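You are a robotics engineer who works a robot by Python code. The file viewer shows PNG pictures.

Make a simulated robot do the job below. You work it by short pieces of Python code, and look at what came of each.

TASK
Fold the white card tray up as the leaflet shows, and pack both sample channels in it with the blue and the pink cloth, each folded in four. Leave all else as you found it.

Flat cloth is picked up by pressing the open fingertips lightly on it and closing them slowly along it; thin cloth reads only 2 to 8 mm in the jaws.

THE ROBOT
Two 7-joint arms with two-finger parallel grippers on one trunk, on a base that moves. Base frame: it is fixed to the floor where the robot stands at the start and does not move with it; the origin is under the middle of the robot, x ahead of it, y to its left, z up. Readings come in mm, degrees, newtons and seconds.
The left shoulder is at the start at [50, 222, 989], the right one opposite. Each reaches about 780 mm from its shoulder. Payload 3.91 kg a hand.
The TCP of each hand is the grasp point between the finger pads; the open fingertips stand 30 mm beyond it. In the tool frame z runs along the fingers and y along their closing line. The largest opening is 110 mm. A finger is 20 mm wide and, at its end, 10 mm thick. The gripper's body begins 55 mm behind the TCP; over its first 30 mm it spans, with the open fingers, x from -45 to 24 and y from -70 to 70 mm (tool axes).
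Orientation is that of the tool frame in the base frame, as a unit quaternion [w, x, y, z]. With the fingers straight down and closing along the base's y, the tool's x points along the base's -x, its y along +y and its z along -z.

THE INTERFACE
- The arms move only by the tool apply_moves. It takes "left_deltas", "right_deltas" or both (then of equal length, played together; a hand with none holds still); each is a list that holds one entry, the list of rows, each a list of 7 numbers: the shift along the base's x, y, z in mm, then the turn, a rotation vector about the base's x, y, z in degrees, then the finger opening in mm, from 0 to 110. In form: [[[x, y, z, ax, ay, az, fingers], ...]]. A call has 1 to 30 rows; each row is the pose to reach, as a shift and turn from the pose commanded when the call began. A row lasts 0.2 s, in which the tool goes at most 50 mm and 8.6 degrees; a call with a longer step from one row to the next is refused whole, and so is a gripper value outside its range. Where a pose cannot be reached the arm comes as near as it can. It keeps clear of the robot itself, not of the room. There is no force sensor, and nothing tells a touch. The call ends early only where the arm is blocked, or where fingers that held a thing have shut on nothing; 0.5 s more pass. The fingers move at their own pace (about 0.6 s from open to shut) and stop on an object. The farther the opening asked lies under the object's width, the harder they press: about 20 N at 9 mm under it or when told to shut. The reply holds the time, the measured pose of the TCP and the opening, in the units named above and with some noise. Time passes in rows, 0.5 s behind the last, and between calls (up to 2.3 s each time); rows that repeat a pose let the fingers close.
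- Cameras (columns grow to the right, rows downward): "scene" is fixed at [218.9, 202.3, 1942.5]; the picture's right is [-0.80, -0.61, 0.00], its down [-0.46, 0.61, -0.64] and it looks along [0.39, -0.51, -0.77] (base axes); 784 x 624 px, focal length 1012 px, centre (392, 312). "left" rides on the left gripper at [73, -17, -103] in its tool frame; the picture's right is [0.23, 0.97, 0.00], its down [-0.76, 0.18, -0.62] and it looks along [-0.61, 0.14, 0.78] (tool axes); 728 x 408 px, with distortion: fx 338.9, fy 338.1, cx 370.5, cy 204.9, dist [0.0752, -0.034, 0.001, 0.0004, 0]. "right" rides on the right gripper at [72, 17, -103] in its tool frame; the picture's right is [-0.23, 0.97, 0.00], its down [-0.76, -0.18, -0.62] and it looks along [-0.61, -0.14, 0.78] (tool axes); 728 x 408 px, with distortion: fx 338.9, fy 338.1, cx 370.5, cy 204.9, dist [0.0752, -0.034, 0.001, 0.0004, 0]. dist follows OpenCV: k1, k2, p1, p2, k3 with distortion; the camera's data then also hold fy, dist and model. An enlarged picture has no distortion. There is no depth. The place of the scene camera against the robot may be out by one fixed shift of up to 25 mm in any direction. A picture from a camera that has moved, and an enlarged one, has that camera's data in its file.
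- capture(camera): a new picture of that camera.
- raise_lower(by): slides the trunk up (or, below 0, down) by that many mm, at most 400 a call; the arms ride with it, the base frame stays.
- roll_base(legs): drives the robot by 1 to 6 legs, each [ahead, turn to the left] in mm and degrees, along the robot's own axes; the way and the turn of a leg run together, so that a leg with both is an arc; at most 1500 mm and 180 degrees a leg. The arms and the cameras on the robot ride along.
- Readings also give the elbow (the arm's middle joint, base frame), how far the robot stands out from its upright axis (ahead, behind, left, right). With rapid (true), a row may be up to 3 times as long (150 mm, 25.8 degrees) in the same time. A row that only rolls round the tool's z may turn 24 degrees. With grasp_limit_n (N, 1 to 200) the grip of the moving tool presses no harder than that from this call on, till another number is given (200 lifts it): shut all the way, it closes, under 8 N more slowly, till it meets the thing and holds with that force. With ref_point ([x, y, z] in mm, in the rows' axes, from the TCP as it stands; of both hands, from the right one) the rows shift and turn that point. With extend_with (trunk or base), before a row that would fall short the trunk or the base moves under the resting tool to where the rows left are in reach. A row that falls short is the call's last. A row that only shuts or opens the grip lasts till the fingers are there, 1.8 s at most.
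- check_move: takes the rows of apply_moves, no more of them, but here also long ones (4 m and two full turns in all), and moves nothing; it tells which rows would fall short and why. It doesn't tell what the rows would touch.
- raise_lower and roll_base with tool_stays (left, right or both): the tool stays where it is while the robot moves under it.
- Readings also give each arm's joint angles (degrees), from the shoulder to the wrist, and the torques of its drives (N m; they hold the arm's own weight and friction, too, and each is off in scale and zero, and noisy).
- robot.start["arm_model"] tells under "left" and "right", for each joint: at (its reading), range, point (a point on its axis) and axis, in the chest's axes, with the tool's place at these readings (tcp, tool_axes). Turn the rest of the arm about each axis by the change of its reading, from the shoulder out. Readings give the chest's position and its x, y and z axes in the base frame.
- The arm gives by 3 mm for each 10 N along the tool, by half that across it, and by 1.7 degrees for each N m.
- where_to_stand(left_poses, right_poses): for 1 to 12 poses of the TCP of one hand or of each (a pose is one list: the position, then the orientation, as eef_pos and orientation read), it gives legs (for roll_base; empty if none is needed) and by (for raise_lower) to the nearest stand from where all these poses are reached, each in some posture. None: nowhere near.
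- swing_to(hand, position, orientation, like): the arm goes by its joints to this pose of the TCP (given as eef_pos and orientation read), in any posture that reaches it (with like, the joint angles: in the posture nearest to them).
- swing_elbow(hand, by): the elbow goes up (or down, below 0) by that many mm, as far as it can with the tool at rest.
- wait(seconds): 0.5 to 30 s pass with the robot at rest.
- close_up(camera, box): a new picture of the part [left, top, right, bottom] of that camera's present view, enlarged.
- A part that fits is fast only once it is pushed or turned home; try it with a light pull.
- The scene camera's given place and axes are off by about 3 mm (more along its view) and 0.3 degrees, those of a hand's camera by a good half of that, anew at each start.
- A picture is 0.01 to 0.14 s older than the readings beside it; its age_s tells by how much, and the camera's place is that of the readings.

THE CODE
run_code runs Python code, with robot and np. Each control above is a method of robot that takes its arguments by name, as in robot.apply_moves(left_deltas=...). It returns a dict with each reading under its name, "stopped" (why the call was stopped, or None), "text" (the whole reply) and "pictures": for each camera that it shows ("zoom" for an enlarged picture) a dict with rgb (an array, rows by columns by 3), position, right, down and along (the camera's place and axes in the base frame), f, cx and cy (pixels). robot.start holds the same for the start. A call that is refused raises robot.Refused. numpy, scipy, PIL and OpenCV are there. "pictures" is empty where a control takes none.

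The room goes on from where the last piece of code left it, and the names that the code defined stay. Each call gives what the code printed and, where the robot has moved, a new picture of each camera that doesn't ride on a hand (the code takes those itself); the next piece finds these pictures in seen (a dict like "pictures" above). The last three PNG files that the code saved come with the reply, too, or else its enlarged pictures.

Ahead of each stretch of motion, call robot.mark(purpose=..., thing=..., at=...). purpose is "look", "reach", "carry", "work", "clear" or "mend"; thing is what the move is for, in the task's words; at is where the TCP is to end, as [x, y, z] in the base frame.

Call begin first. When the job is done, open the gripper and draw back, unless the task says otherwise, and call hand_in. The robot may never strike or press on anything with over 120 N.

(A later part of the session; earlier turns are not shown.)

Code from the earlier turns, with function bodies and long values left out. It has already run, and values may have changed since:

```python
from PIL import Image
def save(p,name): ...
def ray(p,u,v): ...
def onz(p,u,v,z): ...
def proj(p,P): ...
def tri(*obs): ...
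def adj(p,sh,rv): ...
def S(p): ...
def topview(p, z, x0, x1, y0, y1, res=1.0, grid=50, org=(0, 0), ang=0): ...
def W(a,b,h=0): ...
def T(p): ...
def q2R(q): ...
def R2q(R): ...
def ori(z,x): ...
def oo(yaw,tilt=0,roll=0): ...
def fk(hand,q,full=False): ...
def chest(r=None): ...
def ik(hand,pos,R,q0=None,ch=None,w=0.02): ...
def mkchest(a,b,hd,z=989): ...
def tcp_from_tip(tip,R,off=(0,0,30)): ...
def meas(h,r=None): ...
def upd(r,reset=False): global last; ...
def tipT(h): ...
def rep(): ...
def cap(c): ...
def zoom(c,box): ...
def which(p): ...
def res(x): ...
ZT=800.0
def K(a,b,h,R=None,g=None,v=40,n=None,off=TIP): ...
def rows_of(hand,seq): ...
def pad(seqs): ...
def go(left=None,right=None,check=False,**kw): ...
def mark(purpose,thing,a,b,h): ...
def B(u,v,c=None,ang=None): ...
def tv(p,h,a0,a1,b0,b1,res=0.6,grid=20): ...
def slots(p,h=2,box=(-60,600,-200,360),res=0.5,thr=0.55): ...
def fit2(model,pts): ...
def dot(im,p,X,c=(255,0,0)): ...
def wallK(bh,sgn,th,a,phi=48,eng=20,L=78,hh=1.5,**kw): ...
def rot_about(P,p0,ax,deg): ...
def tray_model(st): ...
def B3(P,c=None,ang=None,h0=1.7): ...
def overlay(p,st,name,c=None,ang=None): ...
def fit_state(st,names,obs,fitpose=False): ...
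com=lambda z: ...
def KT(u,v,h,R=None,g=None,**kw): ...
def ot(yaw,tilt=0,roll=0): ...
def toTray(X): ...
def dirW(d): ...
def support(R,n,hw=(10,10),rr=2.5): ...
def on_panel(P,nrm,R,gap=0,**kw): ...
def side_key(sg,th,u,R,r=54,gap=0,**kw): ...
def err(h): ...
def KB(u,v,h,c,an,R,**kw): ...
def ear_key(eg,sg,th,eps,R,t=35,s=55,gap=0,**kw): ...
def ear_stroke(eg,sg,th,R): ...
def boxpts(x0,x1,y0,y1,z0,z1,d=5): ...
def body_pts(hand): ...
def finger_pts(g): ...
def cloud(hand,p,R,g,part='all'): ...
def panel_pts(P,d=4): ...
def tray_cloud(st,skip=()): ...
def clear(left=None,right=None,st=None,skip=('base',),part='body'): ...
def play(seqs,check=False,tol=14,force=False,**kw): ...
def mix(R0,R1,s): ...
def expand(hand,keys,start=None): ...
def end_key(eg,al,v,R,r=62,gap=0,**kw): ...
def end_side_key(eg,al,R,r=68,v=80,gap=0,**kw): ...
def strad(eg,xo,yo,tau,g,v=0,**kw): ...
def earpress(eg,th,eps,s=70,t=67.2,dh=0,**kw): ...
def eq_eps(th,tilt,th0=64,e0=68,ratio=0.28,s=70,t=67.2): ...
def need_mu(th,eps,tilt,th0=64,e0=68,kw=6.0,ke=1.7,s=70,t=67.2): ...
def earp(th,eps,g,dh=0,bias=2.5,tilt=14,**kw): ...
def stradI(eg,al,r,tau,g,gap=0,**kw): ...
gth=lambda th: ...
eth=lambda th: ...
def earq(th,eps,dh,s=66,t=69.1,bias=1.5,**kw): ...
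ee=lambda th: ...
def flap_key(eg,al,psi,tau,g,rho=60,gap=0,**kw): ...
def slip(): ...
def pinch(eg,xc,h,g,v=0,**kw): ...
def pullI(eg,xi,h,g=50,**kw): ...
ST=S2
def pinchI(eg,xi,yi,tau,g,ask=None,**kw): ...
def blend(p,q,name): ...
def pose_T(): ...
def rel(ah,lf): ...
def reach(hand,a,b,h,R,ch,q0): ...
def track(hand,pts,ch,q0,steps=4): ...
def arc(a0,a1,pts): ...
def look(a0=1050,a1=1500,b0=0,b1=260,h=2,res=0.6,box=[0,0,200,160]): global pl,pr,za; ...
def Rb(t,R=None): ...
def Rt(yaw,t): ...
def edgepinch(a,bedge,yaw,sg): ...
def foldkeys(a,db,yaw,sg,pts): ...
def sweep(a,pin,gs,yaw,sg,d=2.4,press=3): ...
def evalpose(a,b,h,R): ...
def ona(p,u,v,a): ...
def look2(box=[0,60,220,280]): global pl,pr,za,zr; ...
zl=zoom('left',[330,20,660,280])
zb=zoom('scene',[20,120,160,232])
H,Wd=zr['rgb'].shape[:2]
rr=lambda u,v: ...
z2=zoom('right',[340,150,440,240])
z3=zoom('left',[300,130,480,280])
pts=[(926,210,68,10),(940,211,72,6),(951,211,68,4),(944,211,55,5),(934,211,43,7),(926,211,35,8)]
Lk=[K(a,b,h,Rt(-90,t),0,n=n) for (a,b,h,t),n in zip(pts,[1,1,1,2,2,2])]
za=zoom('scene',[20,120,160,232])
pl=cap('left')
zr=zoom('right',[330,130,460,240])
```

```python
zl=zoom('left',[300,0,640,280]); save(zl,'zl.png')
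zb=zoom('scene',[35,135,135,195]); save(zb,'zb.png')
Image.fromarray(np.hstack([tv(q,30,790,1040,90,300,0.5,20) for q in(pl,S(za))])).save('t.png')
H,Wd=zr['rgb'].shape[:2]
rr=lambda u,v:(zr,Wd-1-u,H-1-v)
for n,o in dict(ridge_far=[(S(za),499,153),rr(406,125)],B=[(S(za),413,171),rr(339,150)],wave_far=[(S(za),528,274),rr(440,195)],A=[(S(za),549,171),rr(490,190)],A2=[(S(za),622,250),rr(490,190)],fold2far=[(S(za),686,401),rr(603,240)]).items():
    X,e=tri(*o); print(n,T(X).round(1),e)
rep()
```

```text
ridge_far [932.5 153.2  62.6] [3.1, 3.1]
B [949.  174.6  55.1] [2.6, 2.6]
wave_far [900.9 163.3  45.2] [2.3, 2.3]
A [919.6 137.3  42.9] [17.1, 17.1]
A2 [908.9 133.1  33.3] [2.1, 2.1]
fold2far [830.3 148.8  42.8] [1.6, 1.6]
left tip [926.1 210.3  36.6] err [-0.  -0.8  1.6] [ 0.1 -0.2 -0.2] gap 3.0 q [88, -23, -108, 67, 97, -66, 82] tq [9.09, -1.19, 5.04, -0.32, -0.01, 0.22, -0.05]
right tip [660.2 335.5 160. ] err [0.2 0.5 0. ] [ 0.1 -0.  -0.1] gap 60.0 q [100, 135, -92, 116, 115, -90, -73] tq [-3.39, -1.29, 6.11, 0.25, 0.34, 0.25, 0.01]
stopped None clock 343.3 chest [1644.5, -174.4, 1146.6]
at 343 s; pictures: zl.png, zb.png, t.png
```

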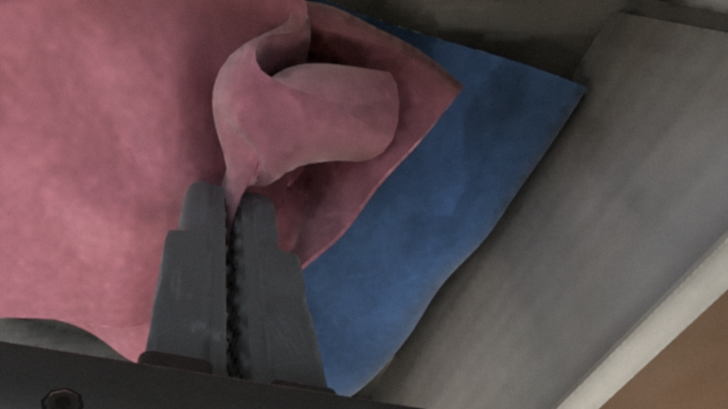

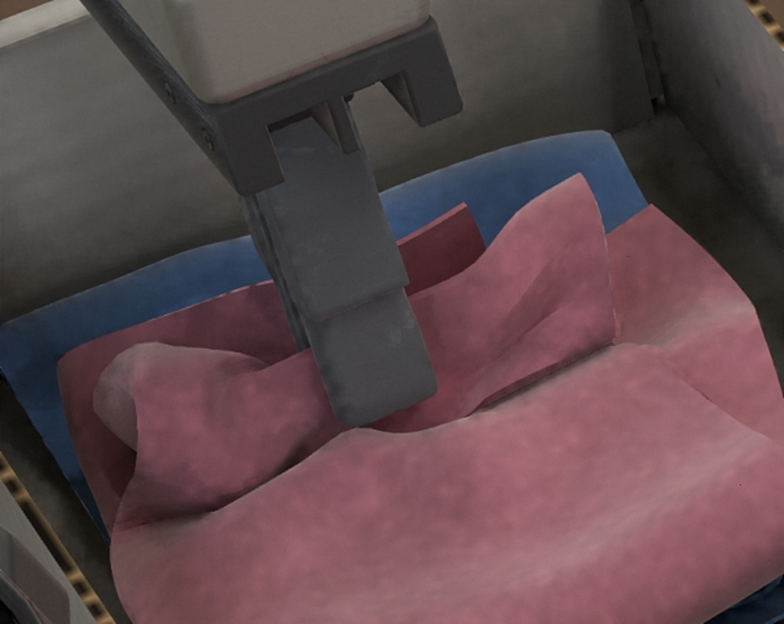

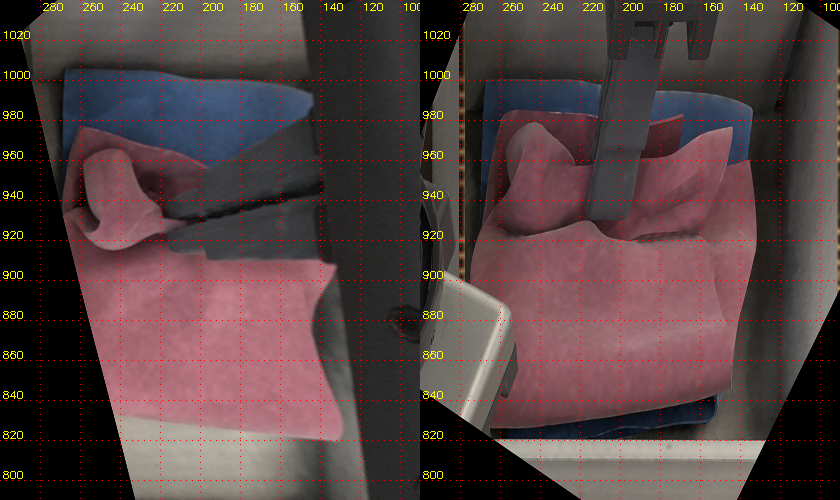

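```python
Lk=[K(920,211,35,Rt(-90,9),15,n=1),K(914,211,35,Rt(-90,10),27,n=1),K(908,211,34.5,Rt(-90,11.5),39,n=1),K(902,211,34,Rt(-90,13),51,n=1),K(897,211,34,Rt(-90,14.5),61,n=1),1,
    K(900,211,52,Rt(-90,14.5),61,n=1),K(910,206,82,Rt(-90,13),55,n=1),K(935,190,112,Rt(-90,8),45,n=1)]
clear(Lk,None,ST,part='all'); go(left=Lk,check=True)
mark('clear','pink cloth: let go of the folded end',935,190,112)
r=go(left=Lk); rep()
za=zoom('scene',[20,120,160,232]); save(za,'za.png')
pl=cap('left'); save(pl,'l.png')
zr=zoom('right',[330,130,460,240]); Image.fromarray(zr['rgb'][::-1,::-1]).save('zr.png')
```

```text
hand-hand [222, 218, 215, 212, 210, 210, 211, 220, 244]
left body height 98 all-tray [32, 33, 33, 34, 35, 35, 46, 61, 56]
9 rows; every row is in reach
left tip [935.2 190.1 112.7] err [0.4 0.1 0.7] [ 0.1  0.3 -0.1] gap 44.8 q [95, -19, -99, 68, 100, -74, 80] tq [10.63, 0.39, 5.73, -0.78, -0.11, 0.16, -0.06]
right tip [659.8 335.4 159.8] err [-0.1  0.3 -0.2] [ 0.1 -0.  -0.1] gap 60.0 q [100, 135, -92, 116, 115, -90, -73] tq [-3.39, -1.25, 6.27, 0.33, 0.35, 0.18, 0.0]
stopped None clock 345.8 chest [1644.1, -174.4, 1146.5]
at 346 s; pictures: scene, za.png, l.png, zr.png
```

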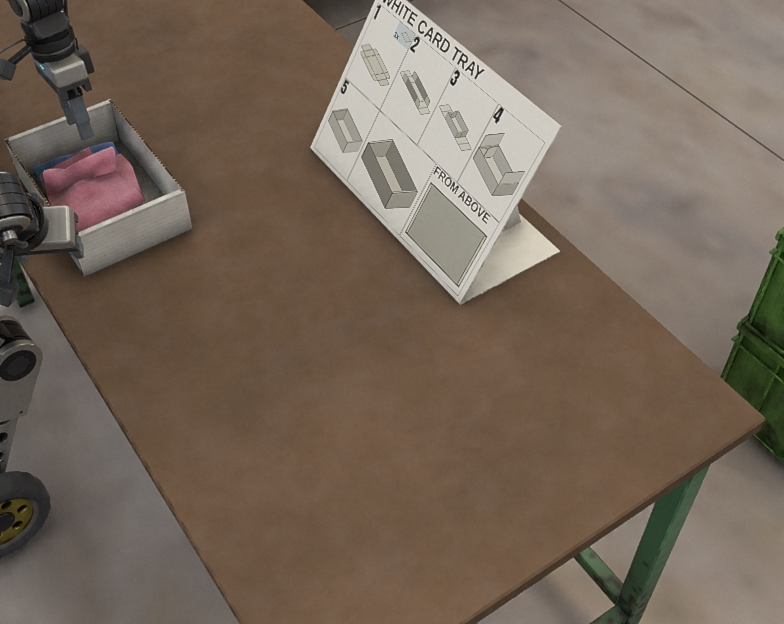

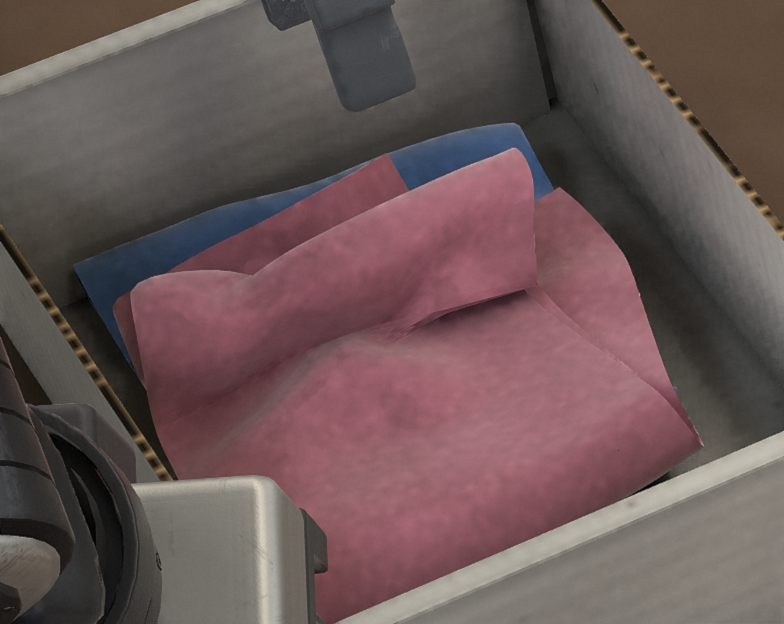

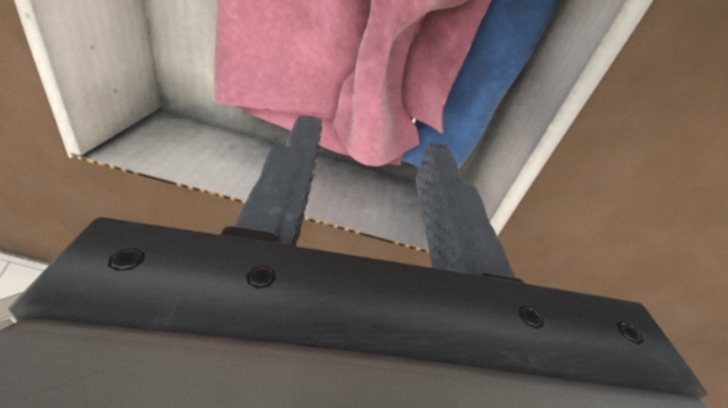

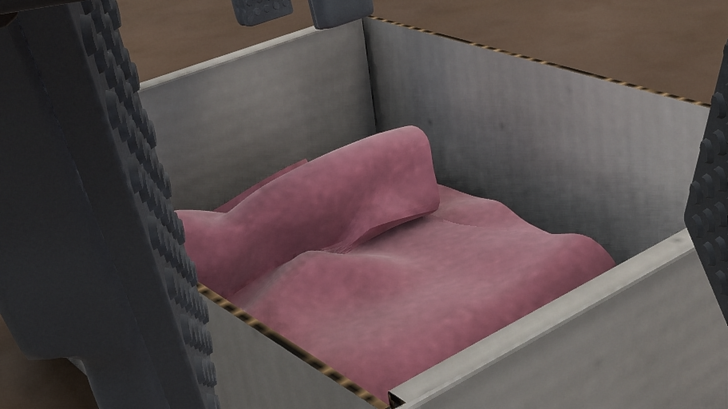

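```python
zl=zoom('left',[250,0,560,190]); save(zl,'zl.png')
zl2=zoom('left',[340,80,470,180]); save(zl2,'zl2.png')
Image.fromarray(np.hstack([tv(q,35,790,1040,90,300,0.5,20) for q in(pl,S(za))])).save('t.png')
H,Wd=zr['rgb'].shape[:2]
rr=lambda u,v:(zr,Wd-1-u,H-1-v)
for n,o in dict(ridge_far=[(S(za),517,150),rr(417,126),(pl,378,165)],B=[(S(za),388,154),rr(306,159),(pl,443,133)],under=[(S(za),536,289),rr(438,208),(pl,336,138)],ridge_mid=[(S(za),254,273),rr(226,212)],fold2far=[(S(za),703,443),(pl,217,101)]).items():
    X,e=tri(*o); print(n,T(X).round(1),e)
```

```text
ridge_far [940.6 145.6  55.1] [2.8, 5.3, 3.2]
B [975.8 175.   43.1] [1.5, 2.6, 1.8]
under [909.2 156.5  35.4] [5.1, 2.0, 6.3]
ridge_mid [940.1 229.6  51.7] [0.9, 0.9]
fold2far [824.6 149.8  32.9] [0.5, 0.5]
at 346 s; pictures: zl.png, zl2.png, t.png
```

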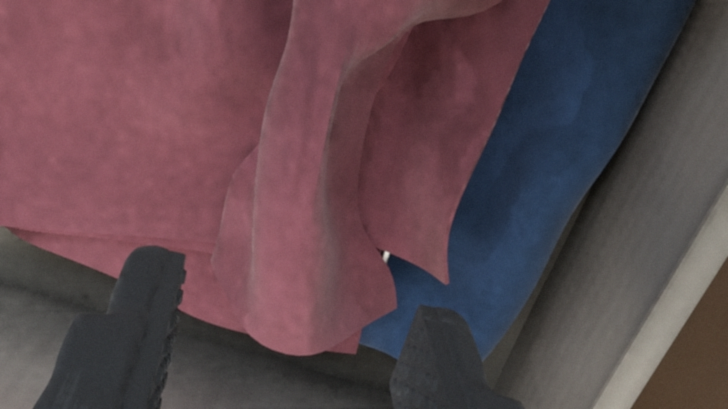

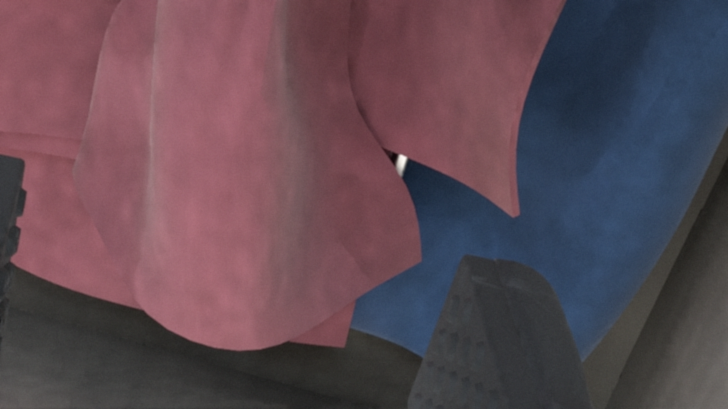

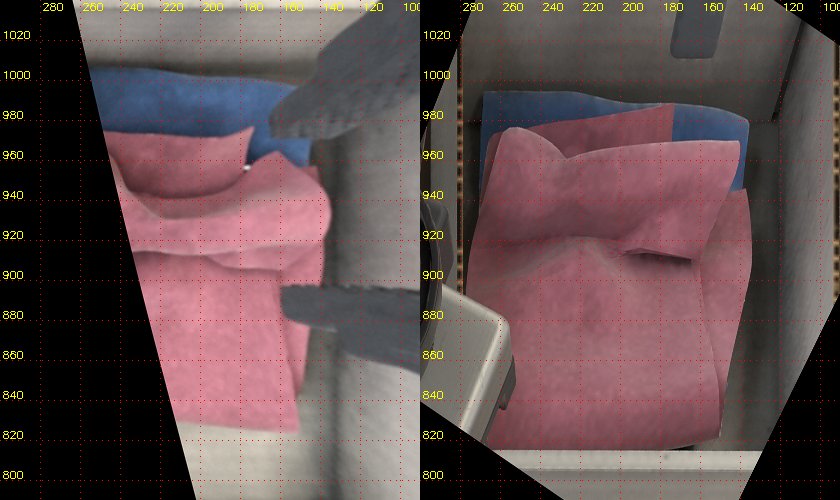

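```python
for n,uv,hs in[('glint',(402,163),(22,27)),('B',(517,217),(38,43,48)),('B edge',(520,110),(38,43)),('B edge2',(565,0),(36,42)),('C',(421,262),(25,32,38)),('hem',(385,150),(22,30)),('hem2',(349,60),(18,26)),('A',(346,346),(18,24)),('ridge',(240,350),(50,56)),('pleat',(73,170),(36,42))]:
    print(n,[T(onz(zl2,*uv,ZT+h)).round().tolist() for h in hs])
X,e=tri((S(za),558,187),(zl2,346,346)); print('A',T(X).round(1),e)
X,e=tri((S(za),388,154),(zl2,517,217)); print('B',T(X).round(1),e)
print(T(pl['position']).round())
for t in(0,3,6):
    for b in(183,145):
        r=robot.check_move(left_deltas=[rows_of('left',[expand('left',[K(962,b,31,Rt(-90,t),0)])[-1]])]); print(t,b,r['text'][:110])
print(finger_pts(30).min(0),finger_pts(30).max(0))
```

```text
glint [[958.0, 171.0, 22.0], [958.0, 173.0, 27.0]]
B [[977.0, 174.0, 38.0], [976.0, 177.0, 43.0], [975.0, 179.0, 48.0]]
B edge [[971.0, 191.0, 38.0], [970.0, 193.0, 43.0]]
B edge2 [[972.0, 207.0, 36.0], [971.0, 209.0, 42.0]]
C [[966.0, 156.0, 25.0], [965.0, 160.0, 32.0], [965.0, 163.0, 38.0]]
hem [[955.0, 173.0, 22.0], [954.0, 176.0, 30.0]]
hem2 [[945.0, 184.0, 18.0], [945.0, 187.0, 26.0]]
A [[959.0, 133.0, 18.0], [959.0, 136.0, 24.0]]
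ridge [[940.0, 145.0, 50.0], [940.0, 148.0, 56.0]]
pleat [[906.0, 161.0, 36.0], [907.0, 164.0, 42.0]]
A [958.9 134.7  23.4] [0.7, 0.7]
B [975.6 176.4  44.7] [0.8, 0.8]
[938. 263. 247.]
0 183 every row is in reach
0 145 left hand would fall short: row 1 (row 1: joint 2 at its end (1 is at the shoulder); short by 10.0 mm and 1.0 
3 183 every row is in reach
3 145 every row is in reach
6 183 every row is in reach
6 145 every row is in reach
[-11. -34. -55.] [11. 34. 30.]
at 346 s; pictures: scene
```

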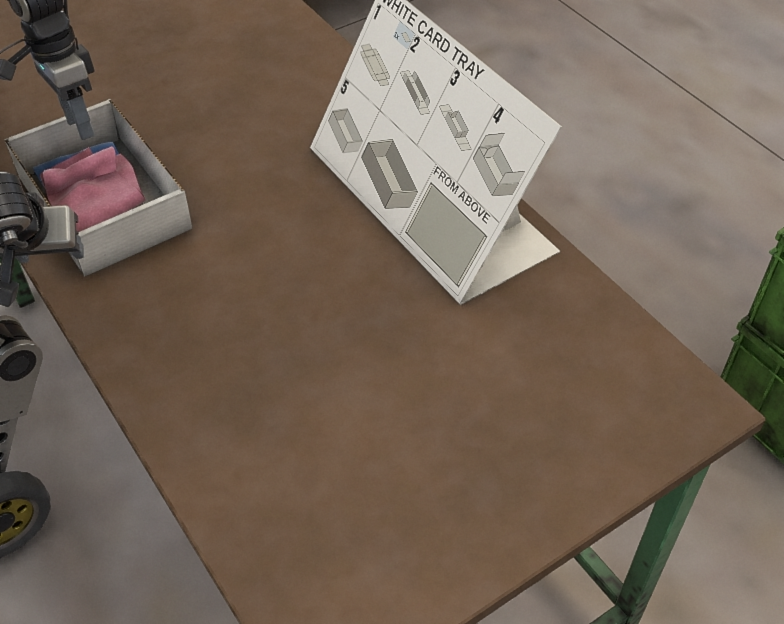

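```python
R4=Rt(-90,4)
Lk=[K(960,188,88,Rt(-90,5),28,n=1),K(972,187,60,R4,22,n=1),K(973,187,42,R4,22,n=1),K(973,187,32,R4,22,n=1),K(969.5,187,32,R4,14,n=1),K(963.5,187,32,R4,0,n=1),2]
clear(Lk,None,ST,part='all'); go(left=Lk,check=True)
mark('mend','pink cloth: take the stray corner',963,187,32)
r=go(left=Lk); rep()
def look3():
    global za,pl,zr,zl
    za=zoom('scene',[20,120,160,232]); save(za,'za.png')
    pl=cap('left'); save(pl,'l.png')
    zr=zoom('right',[330,130,460,240]); Image.fromarray(zr['rgb'][::-1,::-1]).save('zr.png')
look3()
```

```text
hand-hand [260, 269, 269, 270, 266, 261, 261, 261]
left body height 111 all-tray [32, 16, 14, 10, 17, 30, 30, 30]
8 rows; every row is in reach
left tip [963.4 186.9  32.1] err [-0.  -0.2  0.1] [ 0.1  0.2 -0.1] gap 1.9 q [88, -19, -107, 67, 95, -70, 79] tq [10.75, -0.77, 5.58, -0.22, -0.17, 0.16, 0.02]
right tip [660.  335.4 159.9] err [ 0.   0.4 -0.1] [ 0.1 -0.  -0.1] gap 60.0 q [100, 135, -92, 116, 115, -89, -73] tq [-3.33, -1.31, 6.19, 0.34, 0.35, 0.19, 0.0]
stopped None clock 347.4 chest [1644.3, -174.5, 1147.8]
at 347 s; pictures: scene, za.png, l.png, zr.png
```

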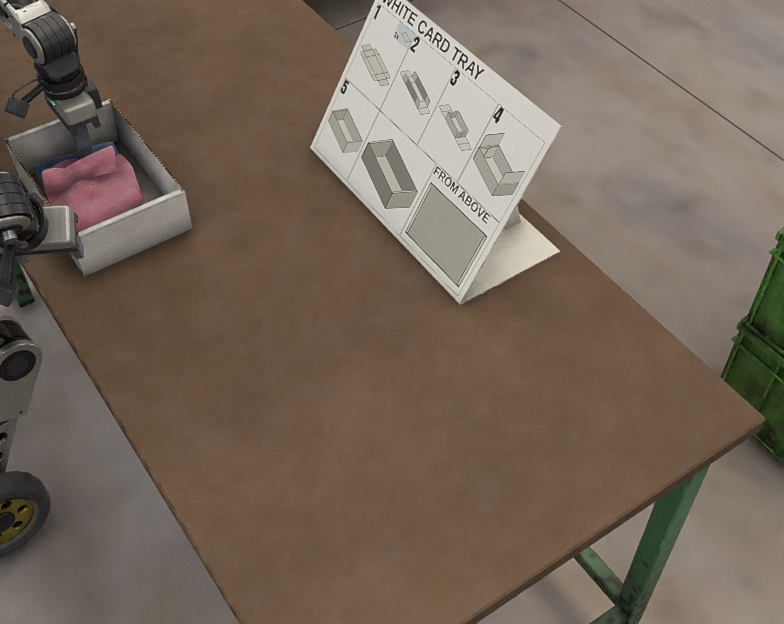

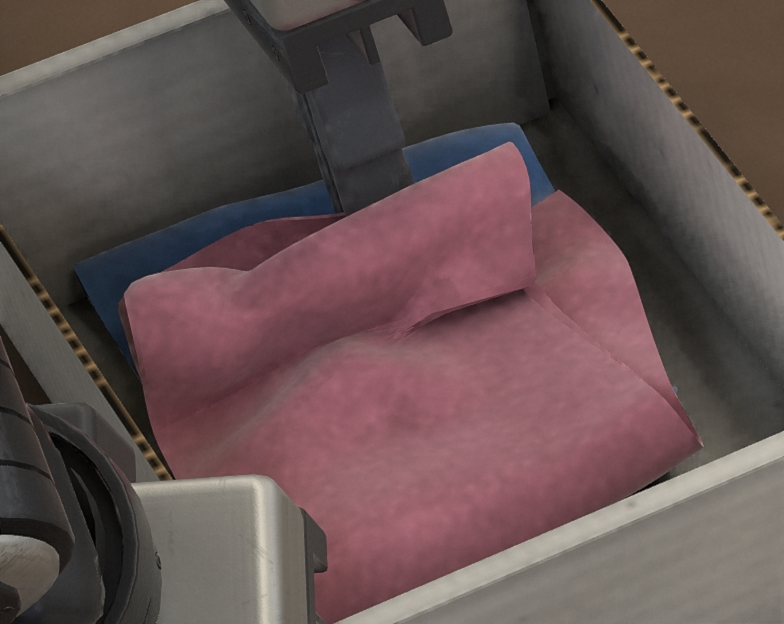

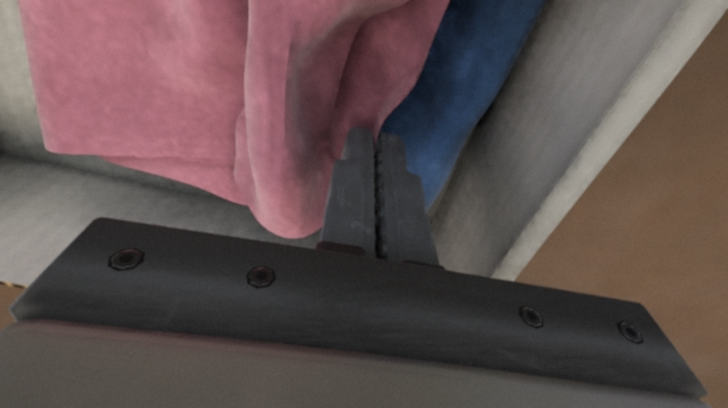

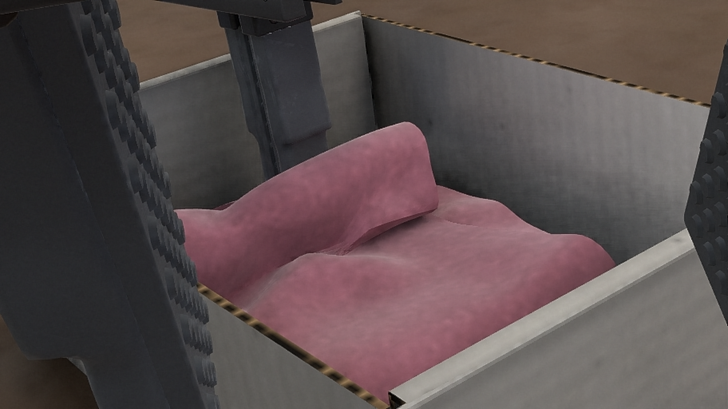

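```python
Lk=[K(965,183,37,R4,0,n=1),K(966,172,39,R4,0,n=2),K(966,156,37,R4,0,n=3)]
clear(Lk,None,ST,part='all')
mark('mend','pink cloth: bring the stray corner to the others',966,156,37)
r=go(left=Lk); rep()
look3()
```

```text
hand-hand [263, 265, 268, 270, 272, 274]
left body height 116 all-tray [30, 30, 30, 30, 29, 29]
left tip [966.1 156.2  38. ] err [0.2 0.1 1. ] [ 0.1  0.2 -0.1] gap 1.9 q [87, -20, -106, 59, 96, -72, 72] tq [10.84, -0.92, 5.31, -0.1, -0.11, 0.09, -0.02]
right tip [659.8 335.4 159.8] err [-0.1  0.3 -0.2] [ 0.1 -0.  -0.1] gap 60.0 q [100, 135, -92, 116, 115, -89, -73] tq [-3.4, -1.1, 6.24, 0.27, 0.36, 0.18, 0.0]
stopped None clock 348.9 chest [1644.1, -174.5, 1147.8]
at 349 s; pictures: scene, za.png, l.png, zr.png
```

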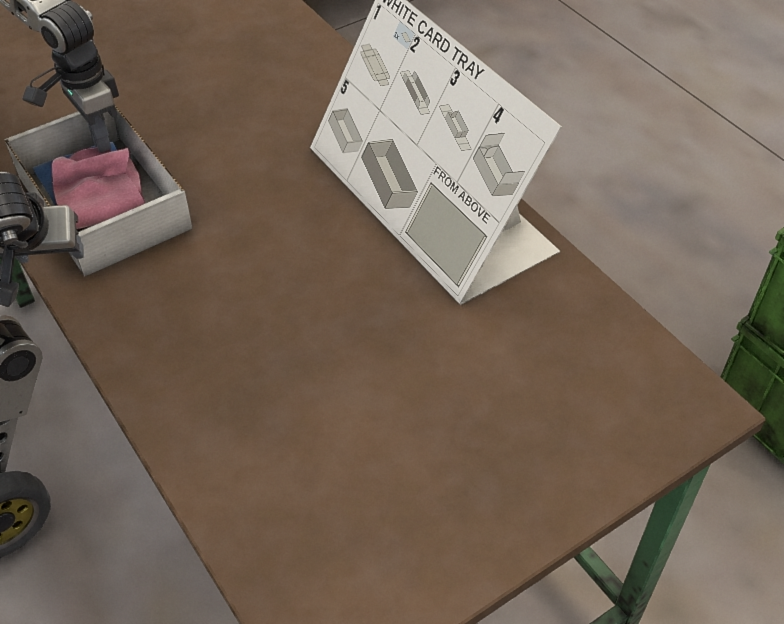

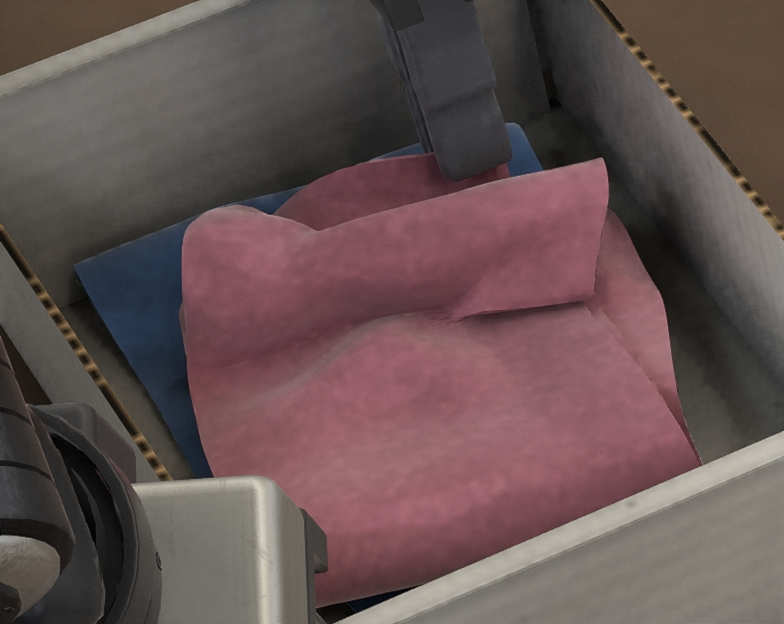

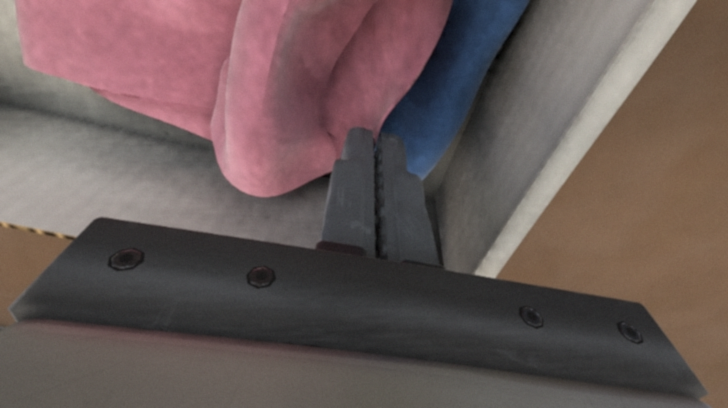

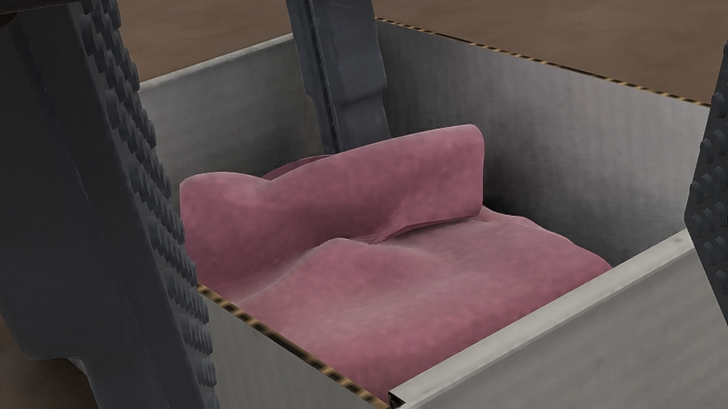

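```python
Image.fromarray(np.hstack([tv(q,26,790,1040,90,300,0.5,20) for q in(pl,S(za))])).save('t.png')
zl=zoom('left',[180,60,440,240]); save(zl,'zl.png')
zb=zoom('scene',[85,130,160,190]); save(zb,'zb.png')
```

```text
at 349 s; pictures: t.png, zl.png, zb.png
```

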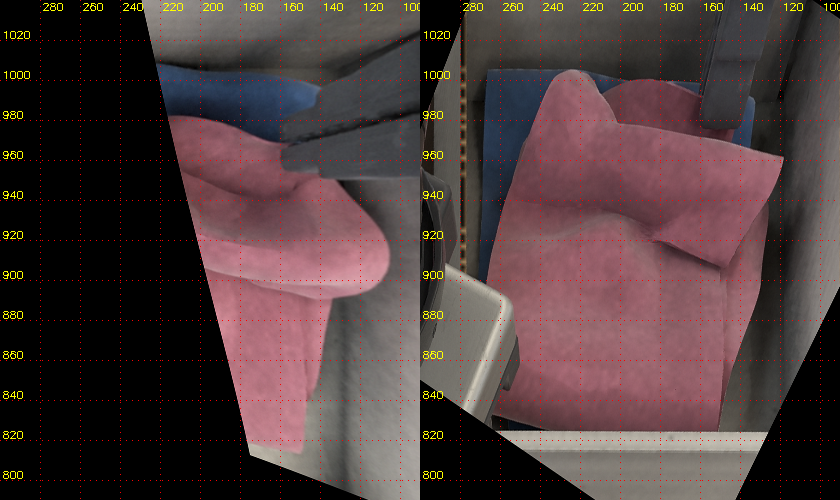

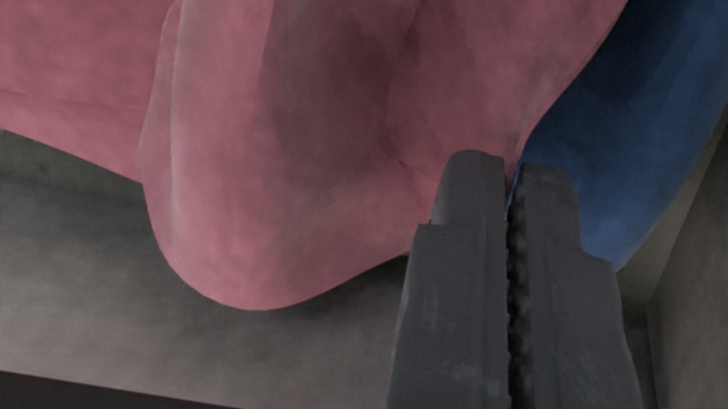

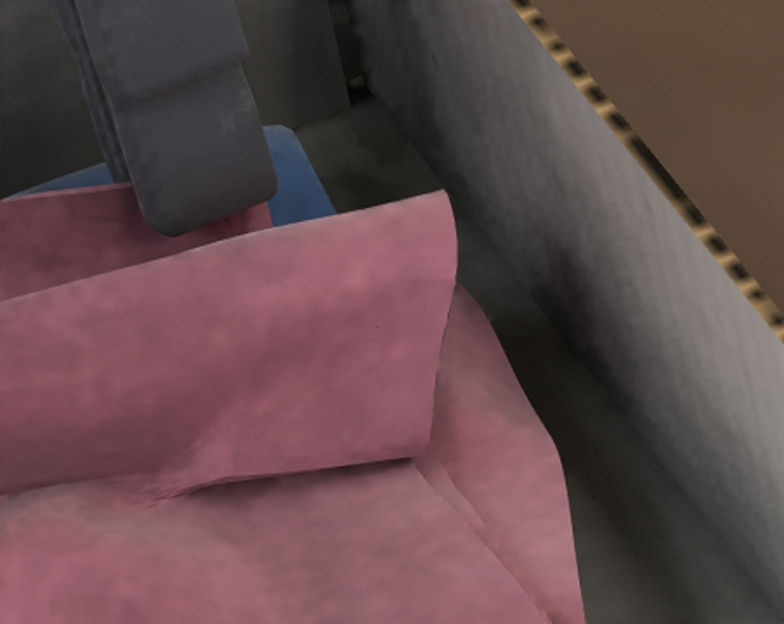

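```python
for tl,tr_,yw in[(14,22,-10),(18,22,-10),(18,26,-10),(20,20,-10),(16,25,0)]:
    RL=Rt(-90,tl); RR=oo(yw,tr_)
    Lk=[K(958,152,42,Rt(-90,9),0,n=1),K(949,148,40,Rt(-90,tl-1),0,n=2),K(948,146,15.5,RL,0,n=3)]
    Rk=[K(740,275,155,oo(-20,27),30,v=47),K(830,205,125,oo(-13,tr_),0,v=45),K(880,183,70,RR,0,v=35),K(895,179,30,RR,0,v=20),K(872,182,34,RR,0,v=12),K(825,192,26,RR,0,v=12)]
    print(tl,tr_,yw); clear(Lk,Rk,ST,part='all'); go(left=Lk,right=Rk,check=True)
```

```text
14 22 -10
hand-hand [246, 212, 178, 141, 105, 69, 49, 37, 27, 19, 9, 2, 12, 24, 33, 42, 51, 60, 68]
left body height 81 all-tray [33, 32, 30, 22, 14, 5, 5, 5, 5, 5, 5, 5, 5, 5, 5, 5, 5, 5, 5]
right body height 95 all-tray [106, 87, 73, 61, 59, 73, 79, 74, 62, 49, 36, 22, 24, 28, 30, 30, 27, 20, 16]
19 rows; every row is in reach
18 22 -10
hand-hand [246, 215, 184, 147, 111, 75, 56, 45, 35, 27, 18, 9, 20, 32, 41, 49, 58, 67, 75]
left body height 74 all-tray [33, 32, 26, 18, 10, 2, 2, 2, 2, 2, 2, 2, 2, 2, 2, 2, 2, 2, 2]
right body height 95 all-tray [106, 87, 73, 61, 59, 73, 79, 74, 62, 49, 36, 22, 24, 28, 30, 30, 27, 20, 16]
19 rows; every row is in reach
18 26 -10
hand-hand [246, 215, 184, 147, 111, 75, 57, 45, 37, 35, 26, 17, 29, 41, 49, 58, 67, 75, 84]
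left body height 74 all-tray [33, 32, 26, 18, 10, 2, 2, 2, 2, 2, 2, 2, 2, 2, 2, 2, 2, 2, 2]
right body height 88 all-tray [106, 87, 73, 61, 58, 73, 79, 74, 53, 39, 26, 13, 15, 21, 24, 27, 21, 15, 12]
19 rows; every row is in reach
20 20 -10
hand-hand [246, 216, 187, 150, 114, 78, 60, 48, 37, 27, 18, 9, 20, 32, 40, 49, 57, 66, 74]
left body height 71 all-tray [33, 31, 24, 16, 8, 1, 1, 1, 1, 1, 1, 1, 1, 1, 1, 1, 1, 1, 1]
right body height 97 all-tray [106, 87, 73, 61, 59, 73, 80, 74, 64, 52, 39, 27, 29, 32, 31, 31, 30, 23, 18]
19 rows; every row is in reach
16 25 0
hand-hand [246, 213, 181, 144, 108, 72, 52, 40, 31, 27, 18, 10, 22, 33, 42, 50, 59, 67, 76]
left body height 77 all-tray [33, 32, 28, 20, 11, 4, 4, 4, 4, 4, 4, 4, 4, 4, 4, 4, 4, 4, 4]
right body height 90 all-tray [106, 87, 73, 61, 58, 73, 79, 75, 57, 43, 29, 15, 20, 23, 22, 22, 21, 21, 16]
19 rows; every row is in reach
at 349 s; pictures: scene
```

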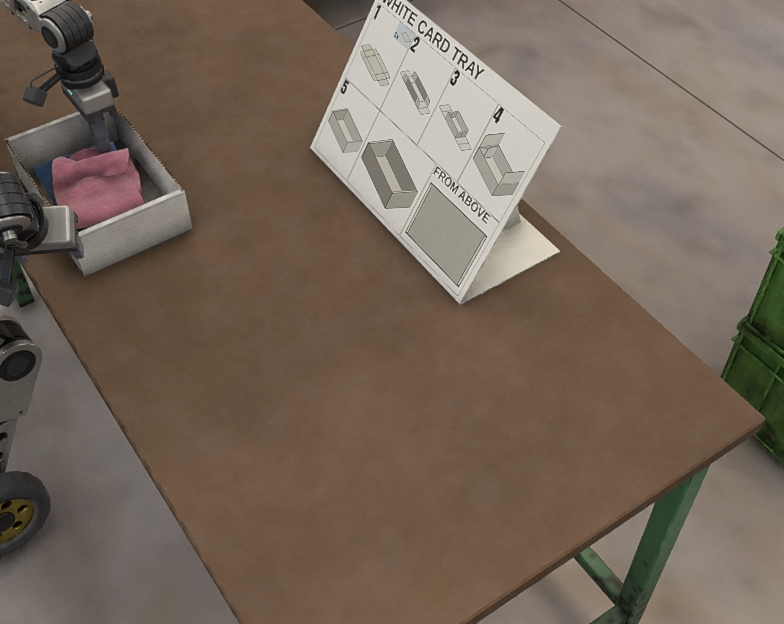

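```python
Lk=[K(959,152,38,Rt(-90,5),0,n=1),K(952,148,35,Rt(-90,6),0,n=2),K(958,148,35,Rt(-90,6),14,n=1),K(963,148,36,Rt(-90,6),24,n=1),1,K(964,149,55,Rt(-90,6),24,n=1),K(968,160,90,Rt(-90,6),40,n=1),K(975,178,122,Rt(-90,6),70,n=1)]
clear(Lk,None,ST,part='all'); go(left=Lk,check=True)
mark('clear','pink cloth: let go of the corner',975,178,122)
r=go(left=Lk); rep()
look3()
zl=zoom('left',[200,0,520,200]); save(zl,'zl.png')
Image.fromarray(np.hstack([tv(q,30,790,1040,90,300,0.5,20) for q in(pl,S(za))])).save('t.png')
za=zoom('scene',[20,120,160,232]); save(za,'za.png')
```

```text
hand-hand [271, 269, 268, 274, 278, 278, 279, 281, 283]
left body height 112 all-tray [34, 32, 30, 27, 18, 18, 22, 19, 38]
9 rows; every row is in reach
left tip [975.3 177.9 123. ] err [ 0.3 -0.1  1. ] [-0.   0.1 -0.3] gap 69.5 q [97, -13, -100, 73, 102, -75, 78] tq [10.76, 0.53, 5.83, -0.87, -0.01, 0.05, -0.07]
right tip [659.8 335.3 159.9] err [-0.2  0.3 -0.1] [ 0.1 -0.  -0.1] gap 60.0 q [100, 135, -92, 116, 114, -89, -73] tq [-3.91, -1.16, 6.34, 0.57, 0.37, 0.14, 0.01]
stopped None clock 351.4 chest [1644.1, -174.5, 1148.5]
at 351 s; pictures: scene, zl.png, t.png, za.png
```

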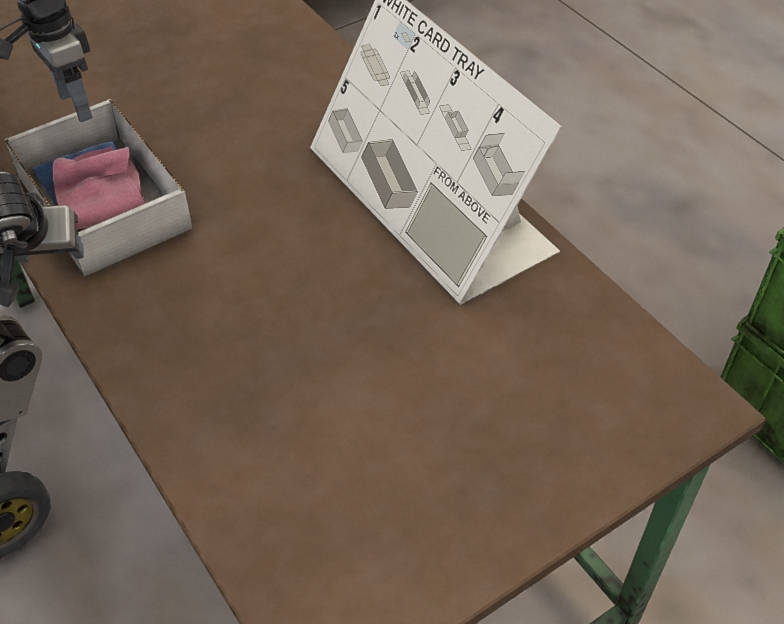

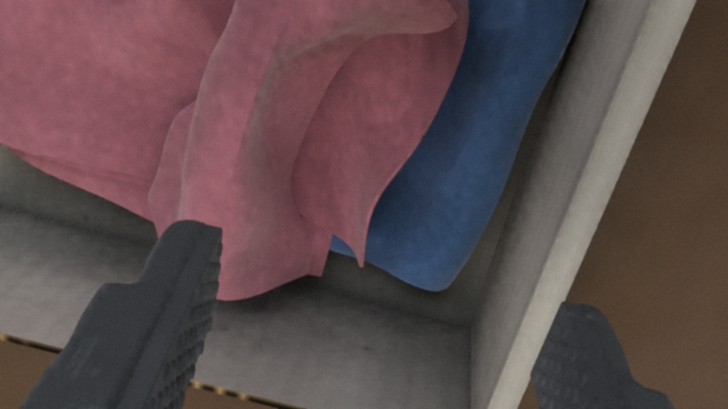

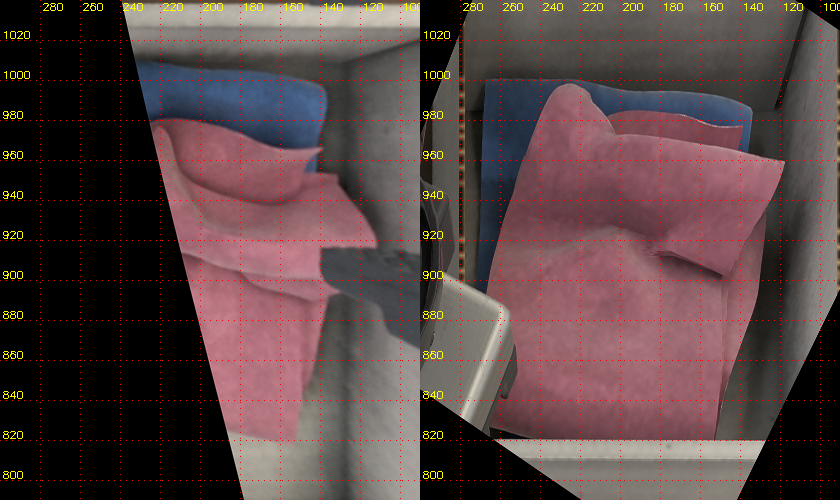

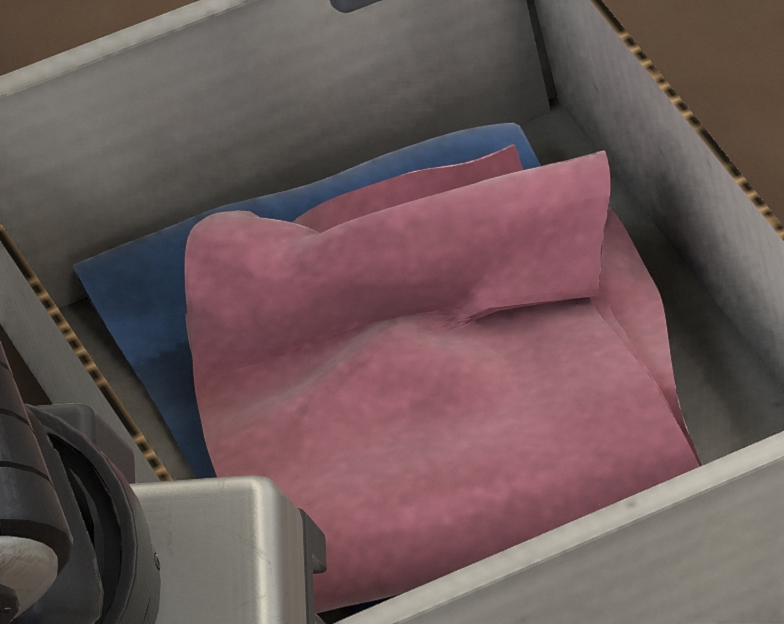

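```python
X,e=tri((S(za),514,145),(zl,362,267)); print('B',T(X).round(1),e)
print('C',[T(onz(zl,308,274,ZT+h)).round().tolist() for h in(24,30,36)],'A',[T(onz(zl,322,276,ZT+h)).round().tolist() for h in(16,22)])
print('hem',[T(onz(zl,*uv,ZT+28)).round().tolist() for uv in[(318,232),(294,200),(305,140)]])
YW=-105; u=np.array([np.cos(np.radians(YW+90)),np.sin(np.radians(YW+90))])
PIN=np.array([931.,149.])   # inner face of the pinning finger
def spread(g,hp,hs,n=1,dh=0):
    t=np.degrees(np.arcsin((hs-hp)/(g+10)))
    # hp: outer edge of the pin finger, hs: inner edge of the stroking finger
    c=PIN-u*g/2*np.cos(np.radians(t)); hc=hp+(g/2+10)*np.sin(np.radians(t))
    return K(c[0],c[1],hc+dh,Rt(YW,t),g,n=n)
Rk=[K(715,275,160,oo(-40,22),58,v=47),K(800,210,150,oo(-66,10),54,v=47),K(875,170,130,Rt(-92,6),50,v=47),spread(46,15.5,26.5,2,70),spread(46,15.5,26.5,1,42)]
R2=[spread(46,15.5,26.5,2,14),spread(46,15.5,26.5,2,0),spread(54,15.5,26.5),spread(61,15.5,28),spread(68,15.5,30.5),spread(76,15.5,30.5),spread(84,15.5,27),spread(92,15.5,22),spread(100,15.5,20),spread(108,15.5,19)]
Lk=[K(1020,190,160,Rt(-90,14),70,v=40),K(1130,215,230,Rt(-90,30),70,v=35)]
clear(Lk,Rk+R2,ST,part='all'); go(left=Lk,right=Rk+R2,check=True)
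```

```text
B [966.9 141.9  37.6] [0.6, 0.6]
C [[948.0, 128.0, 24.0], [948.0, 131.0, 30.0], [949.0, 134.0, 36.0]] A [[952.0, 124.0, 16.0], [953.0, 127.0, 22.0]]
hem [[949.0, 147.0, 28.0], [939.0, 156.0, 28.0], [940.0, 176.0, 28.0]]
hand-hand [266, 241, 241, 234, 225, 224, 200, 177, 157, 132, 111, 90, 96, 101, 106, 104, 103, 112, 114, 113, 120, 134, 150, 158, 164]
left body height 212 all-tray [56, 79, 105, 130, 156, 185, 185, 185, 185, 185, 185, 185, 185, 185, 185, 185, 185, 185, 185, 185, 185, 185, 185, 185, 185]
right body height 91 all-tray [101, 82, 75, 75, 71, 69, 69, 74, 84, 71, 50, 31, 28, 27, 25, 21, 14, 16, 17, 17, 19, 22, 24, 26, 26]
25 rows; every row is in reach
at 351 s; pictures: scene
```

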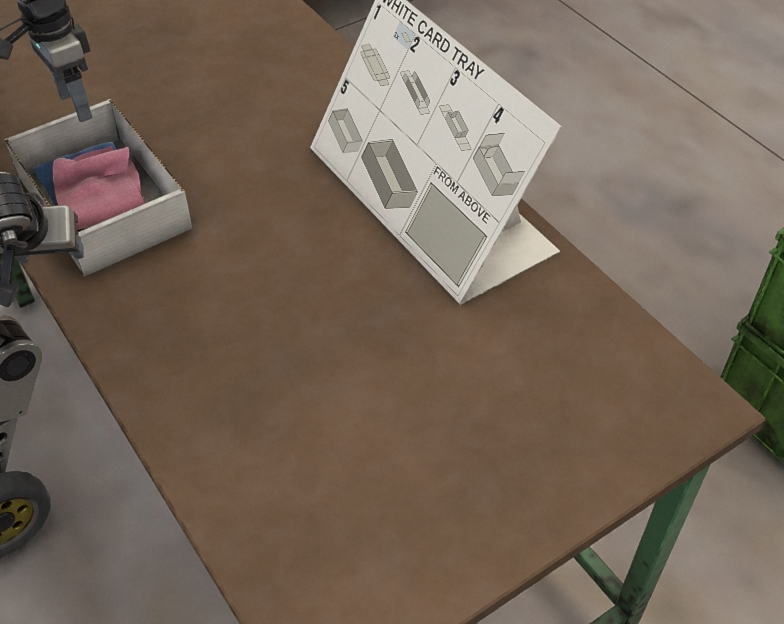

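```python
mark('reach','pink cloth: ridge in the top half',910,155,65)
r=go(left=Lk,right=Rk); rep()
pr=cap('right'); save(pr,'r.png')
zr=zoom('right',[220,20,520,220]); save(zr,'zr.png')
pl=cap('left'); zl=zoom('left',[230,0,520,170]); save(zl,'zl.png')
```

```text
left tip [1129.9  215.4  230.4] err [-0.2  0.6  0.4] [-0.3 -0.2  0. ] gap 69.5 q [99, 35, -86, 115, 109, -66, 74] tq [9.97, -0.19, 6.28, -0.75, -0.03, 0.46, -0.02]
right tip [908.8 156.1  63.5] err [-0.2  1.3 -0.5] [-0.1  0.4  0.1] gap 45.2 q [83, 51, -95, 112, 80, -94, 83] tq [11.44, 1.89, 6.47, 0.75, -0.15, -0.07, -0.04]
stopped None clock 354.6 chest [1644.2, -174.4, 1148.2]
at 355 s; pictures: scene, r.png, zr.png, zl.png
```

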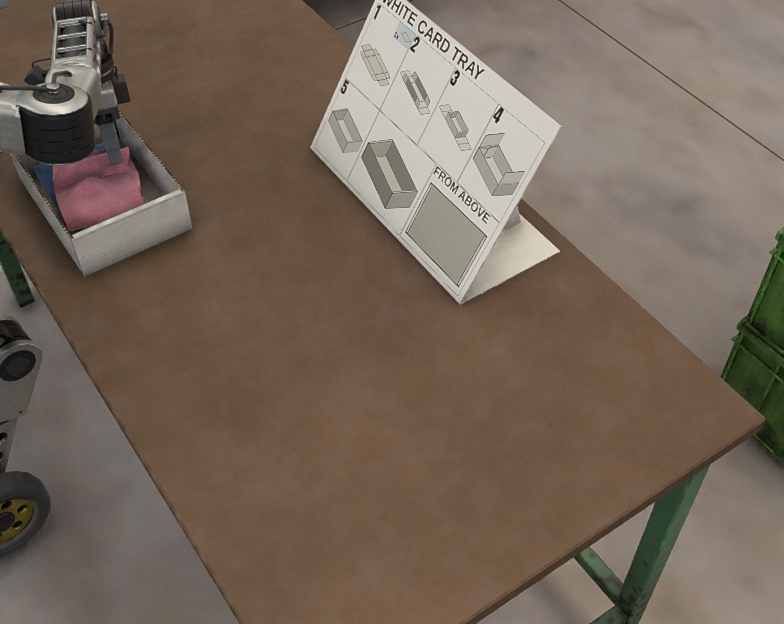

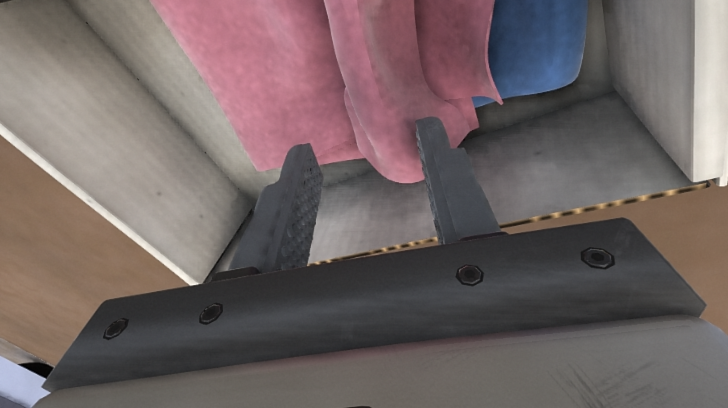

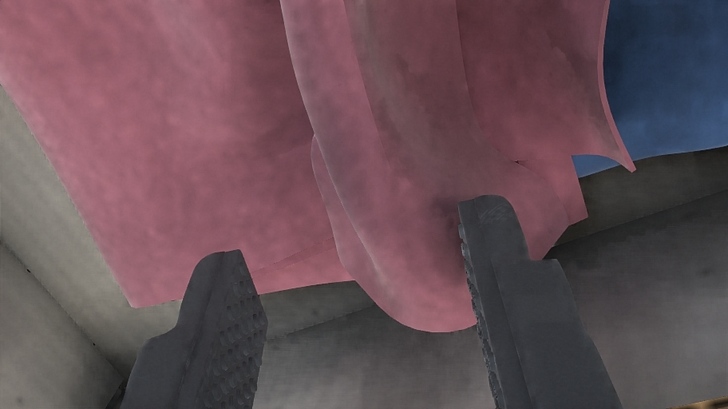

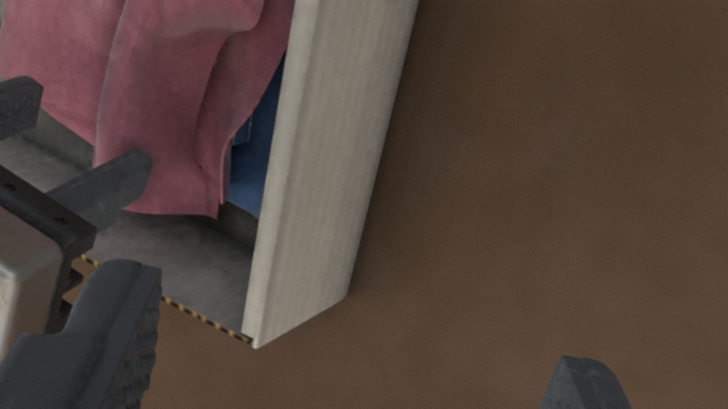

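```python
PIN=np.array([934.,148.])
R2=[spread(49,15.5,26.5,1,28),spread(49,15.5,26.5,1,14),spread(49,15.5,26.5,2,0),spread(56,15.5,26.5),spread(63,15.5,27.5),spread(71,15.5,30.5),spread(79,15.5,30.5),spread(87,15.5,27),spread(95,15.5,22),spread(102,15.5,20),spread(109,15.5,19)]
clear(None,R2,ST,part='all'); go(right=R2,check=True)
mark('work','pink cloth: smooth the ridge out toward the fold',881,162,18)
r=go(right=R2); rep()
pr=cap('right'); save(pr,'r.png')
za=zoom('scene',[20,120,160,232]); save(za,'za.png')
pl=cap('left'); zl=zoom('left',[160,0,450,170]); save(zl,'zl.png')
```

```text
hand-hand [101, 106, 105, 104, 111, 114, 113, 120, 134, 149, 156, 161]
right body height 92 all-tray [26, 24, 21, 14, 16, 17, 17, 19, 22, 24, 25, 26]
12 rows; every row is in reach
left tip [1130.   215.4  230.3] err [-0.   0.5  0.3] [-0.3 -0.2  0. ] gap 69.5 q [99, 35, -86, 115, 109, -66, 74] tq [10.37, -0.21, 6.49, -0.62, -0.02, 0.47, 0.0]
right tip [881.6 162.5  16.8] err [ 0.2  0.4 -0.6] [0.  0.  0.1] gap 109.1 q [76, 62, -95, 114, 76, -78, 75] tq [9.41, 2.26, 6.1, 1.1, -0.12, -0.14, 0.06]
stopped None clock 357.5 chest [1644.2, -174.6, 1148.2]
at 357 s; pictures: scene, r.png, za.png, zl.png
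```

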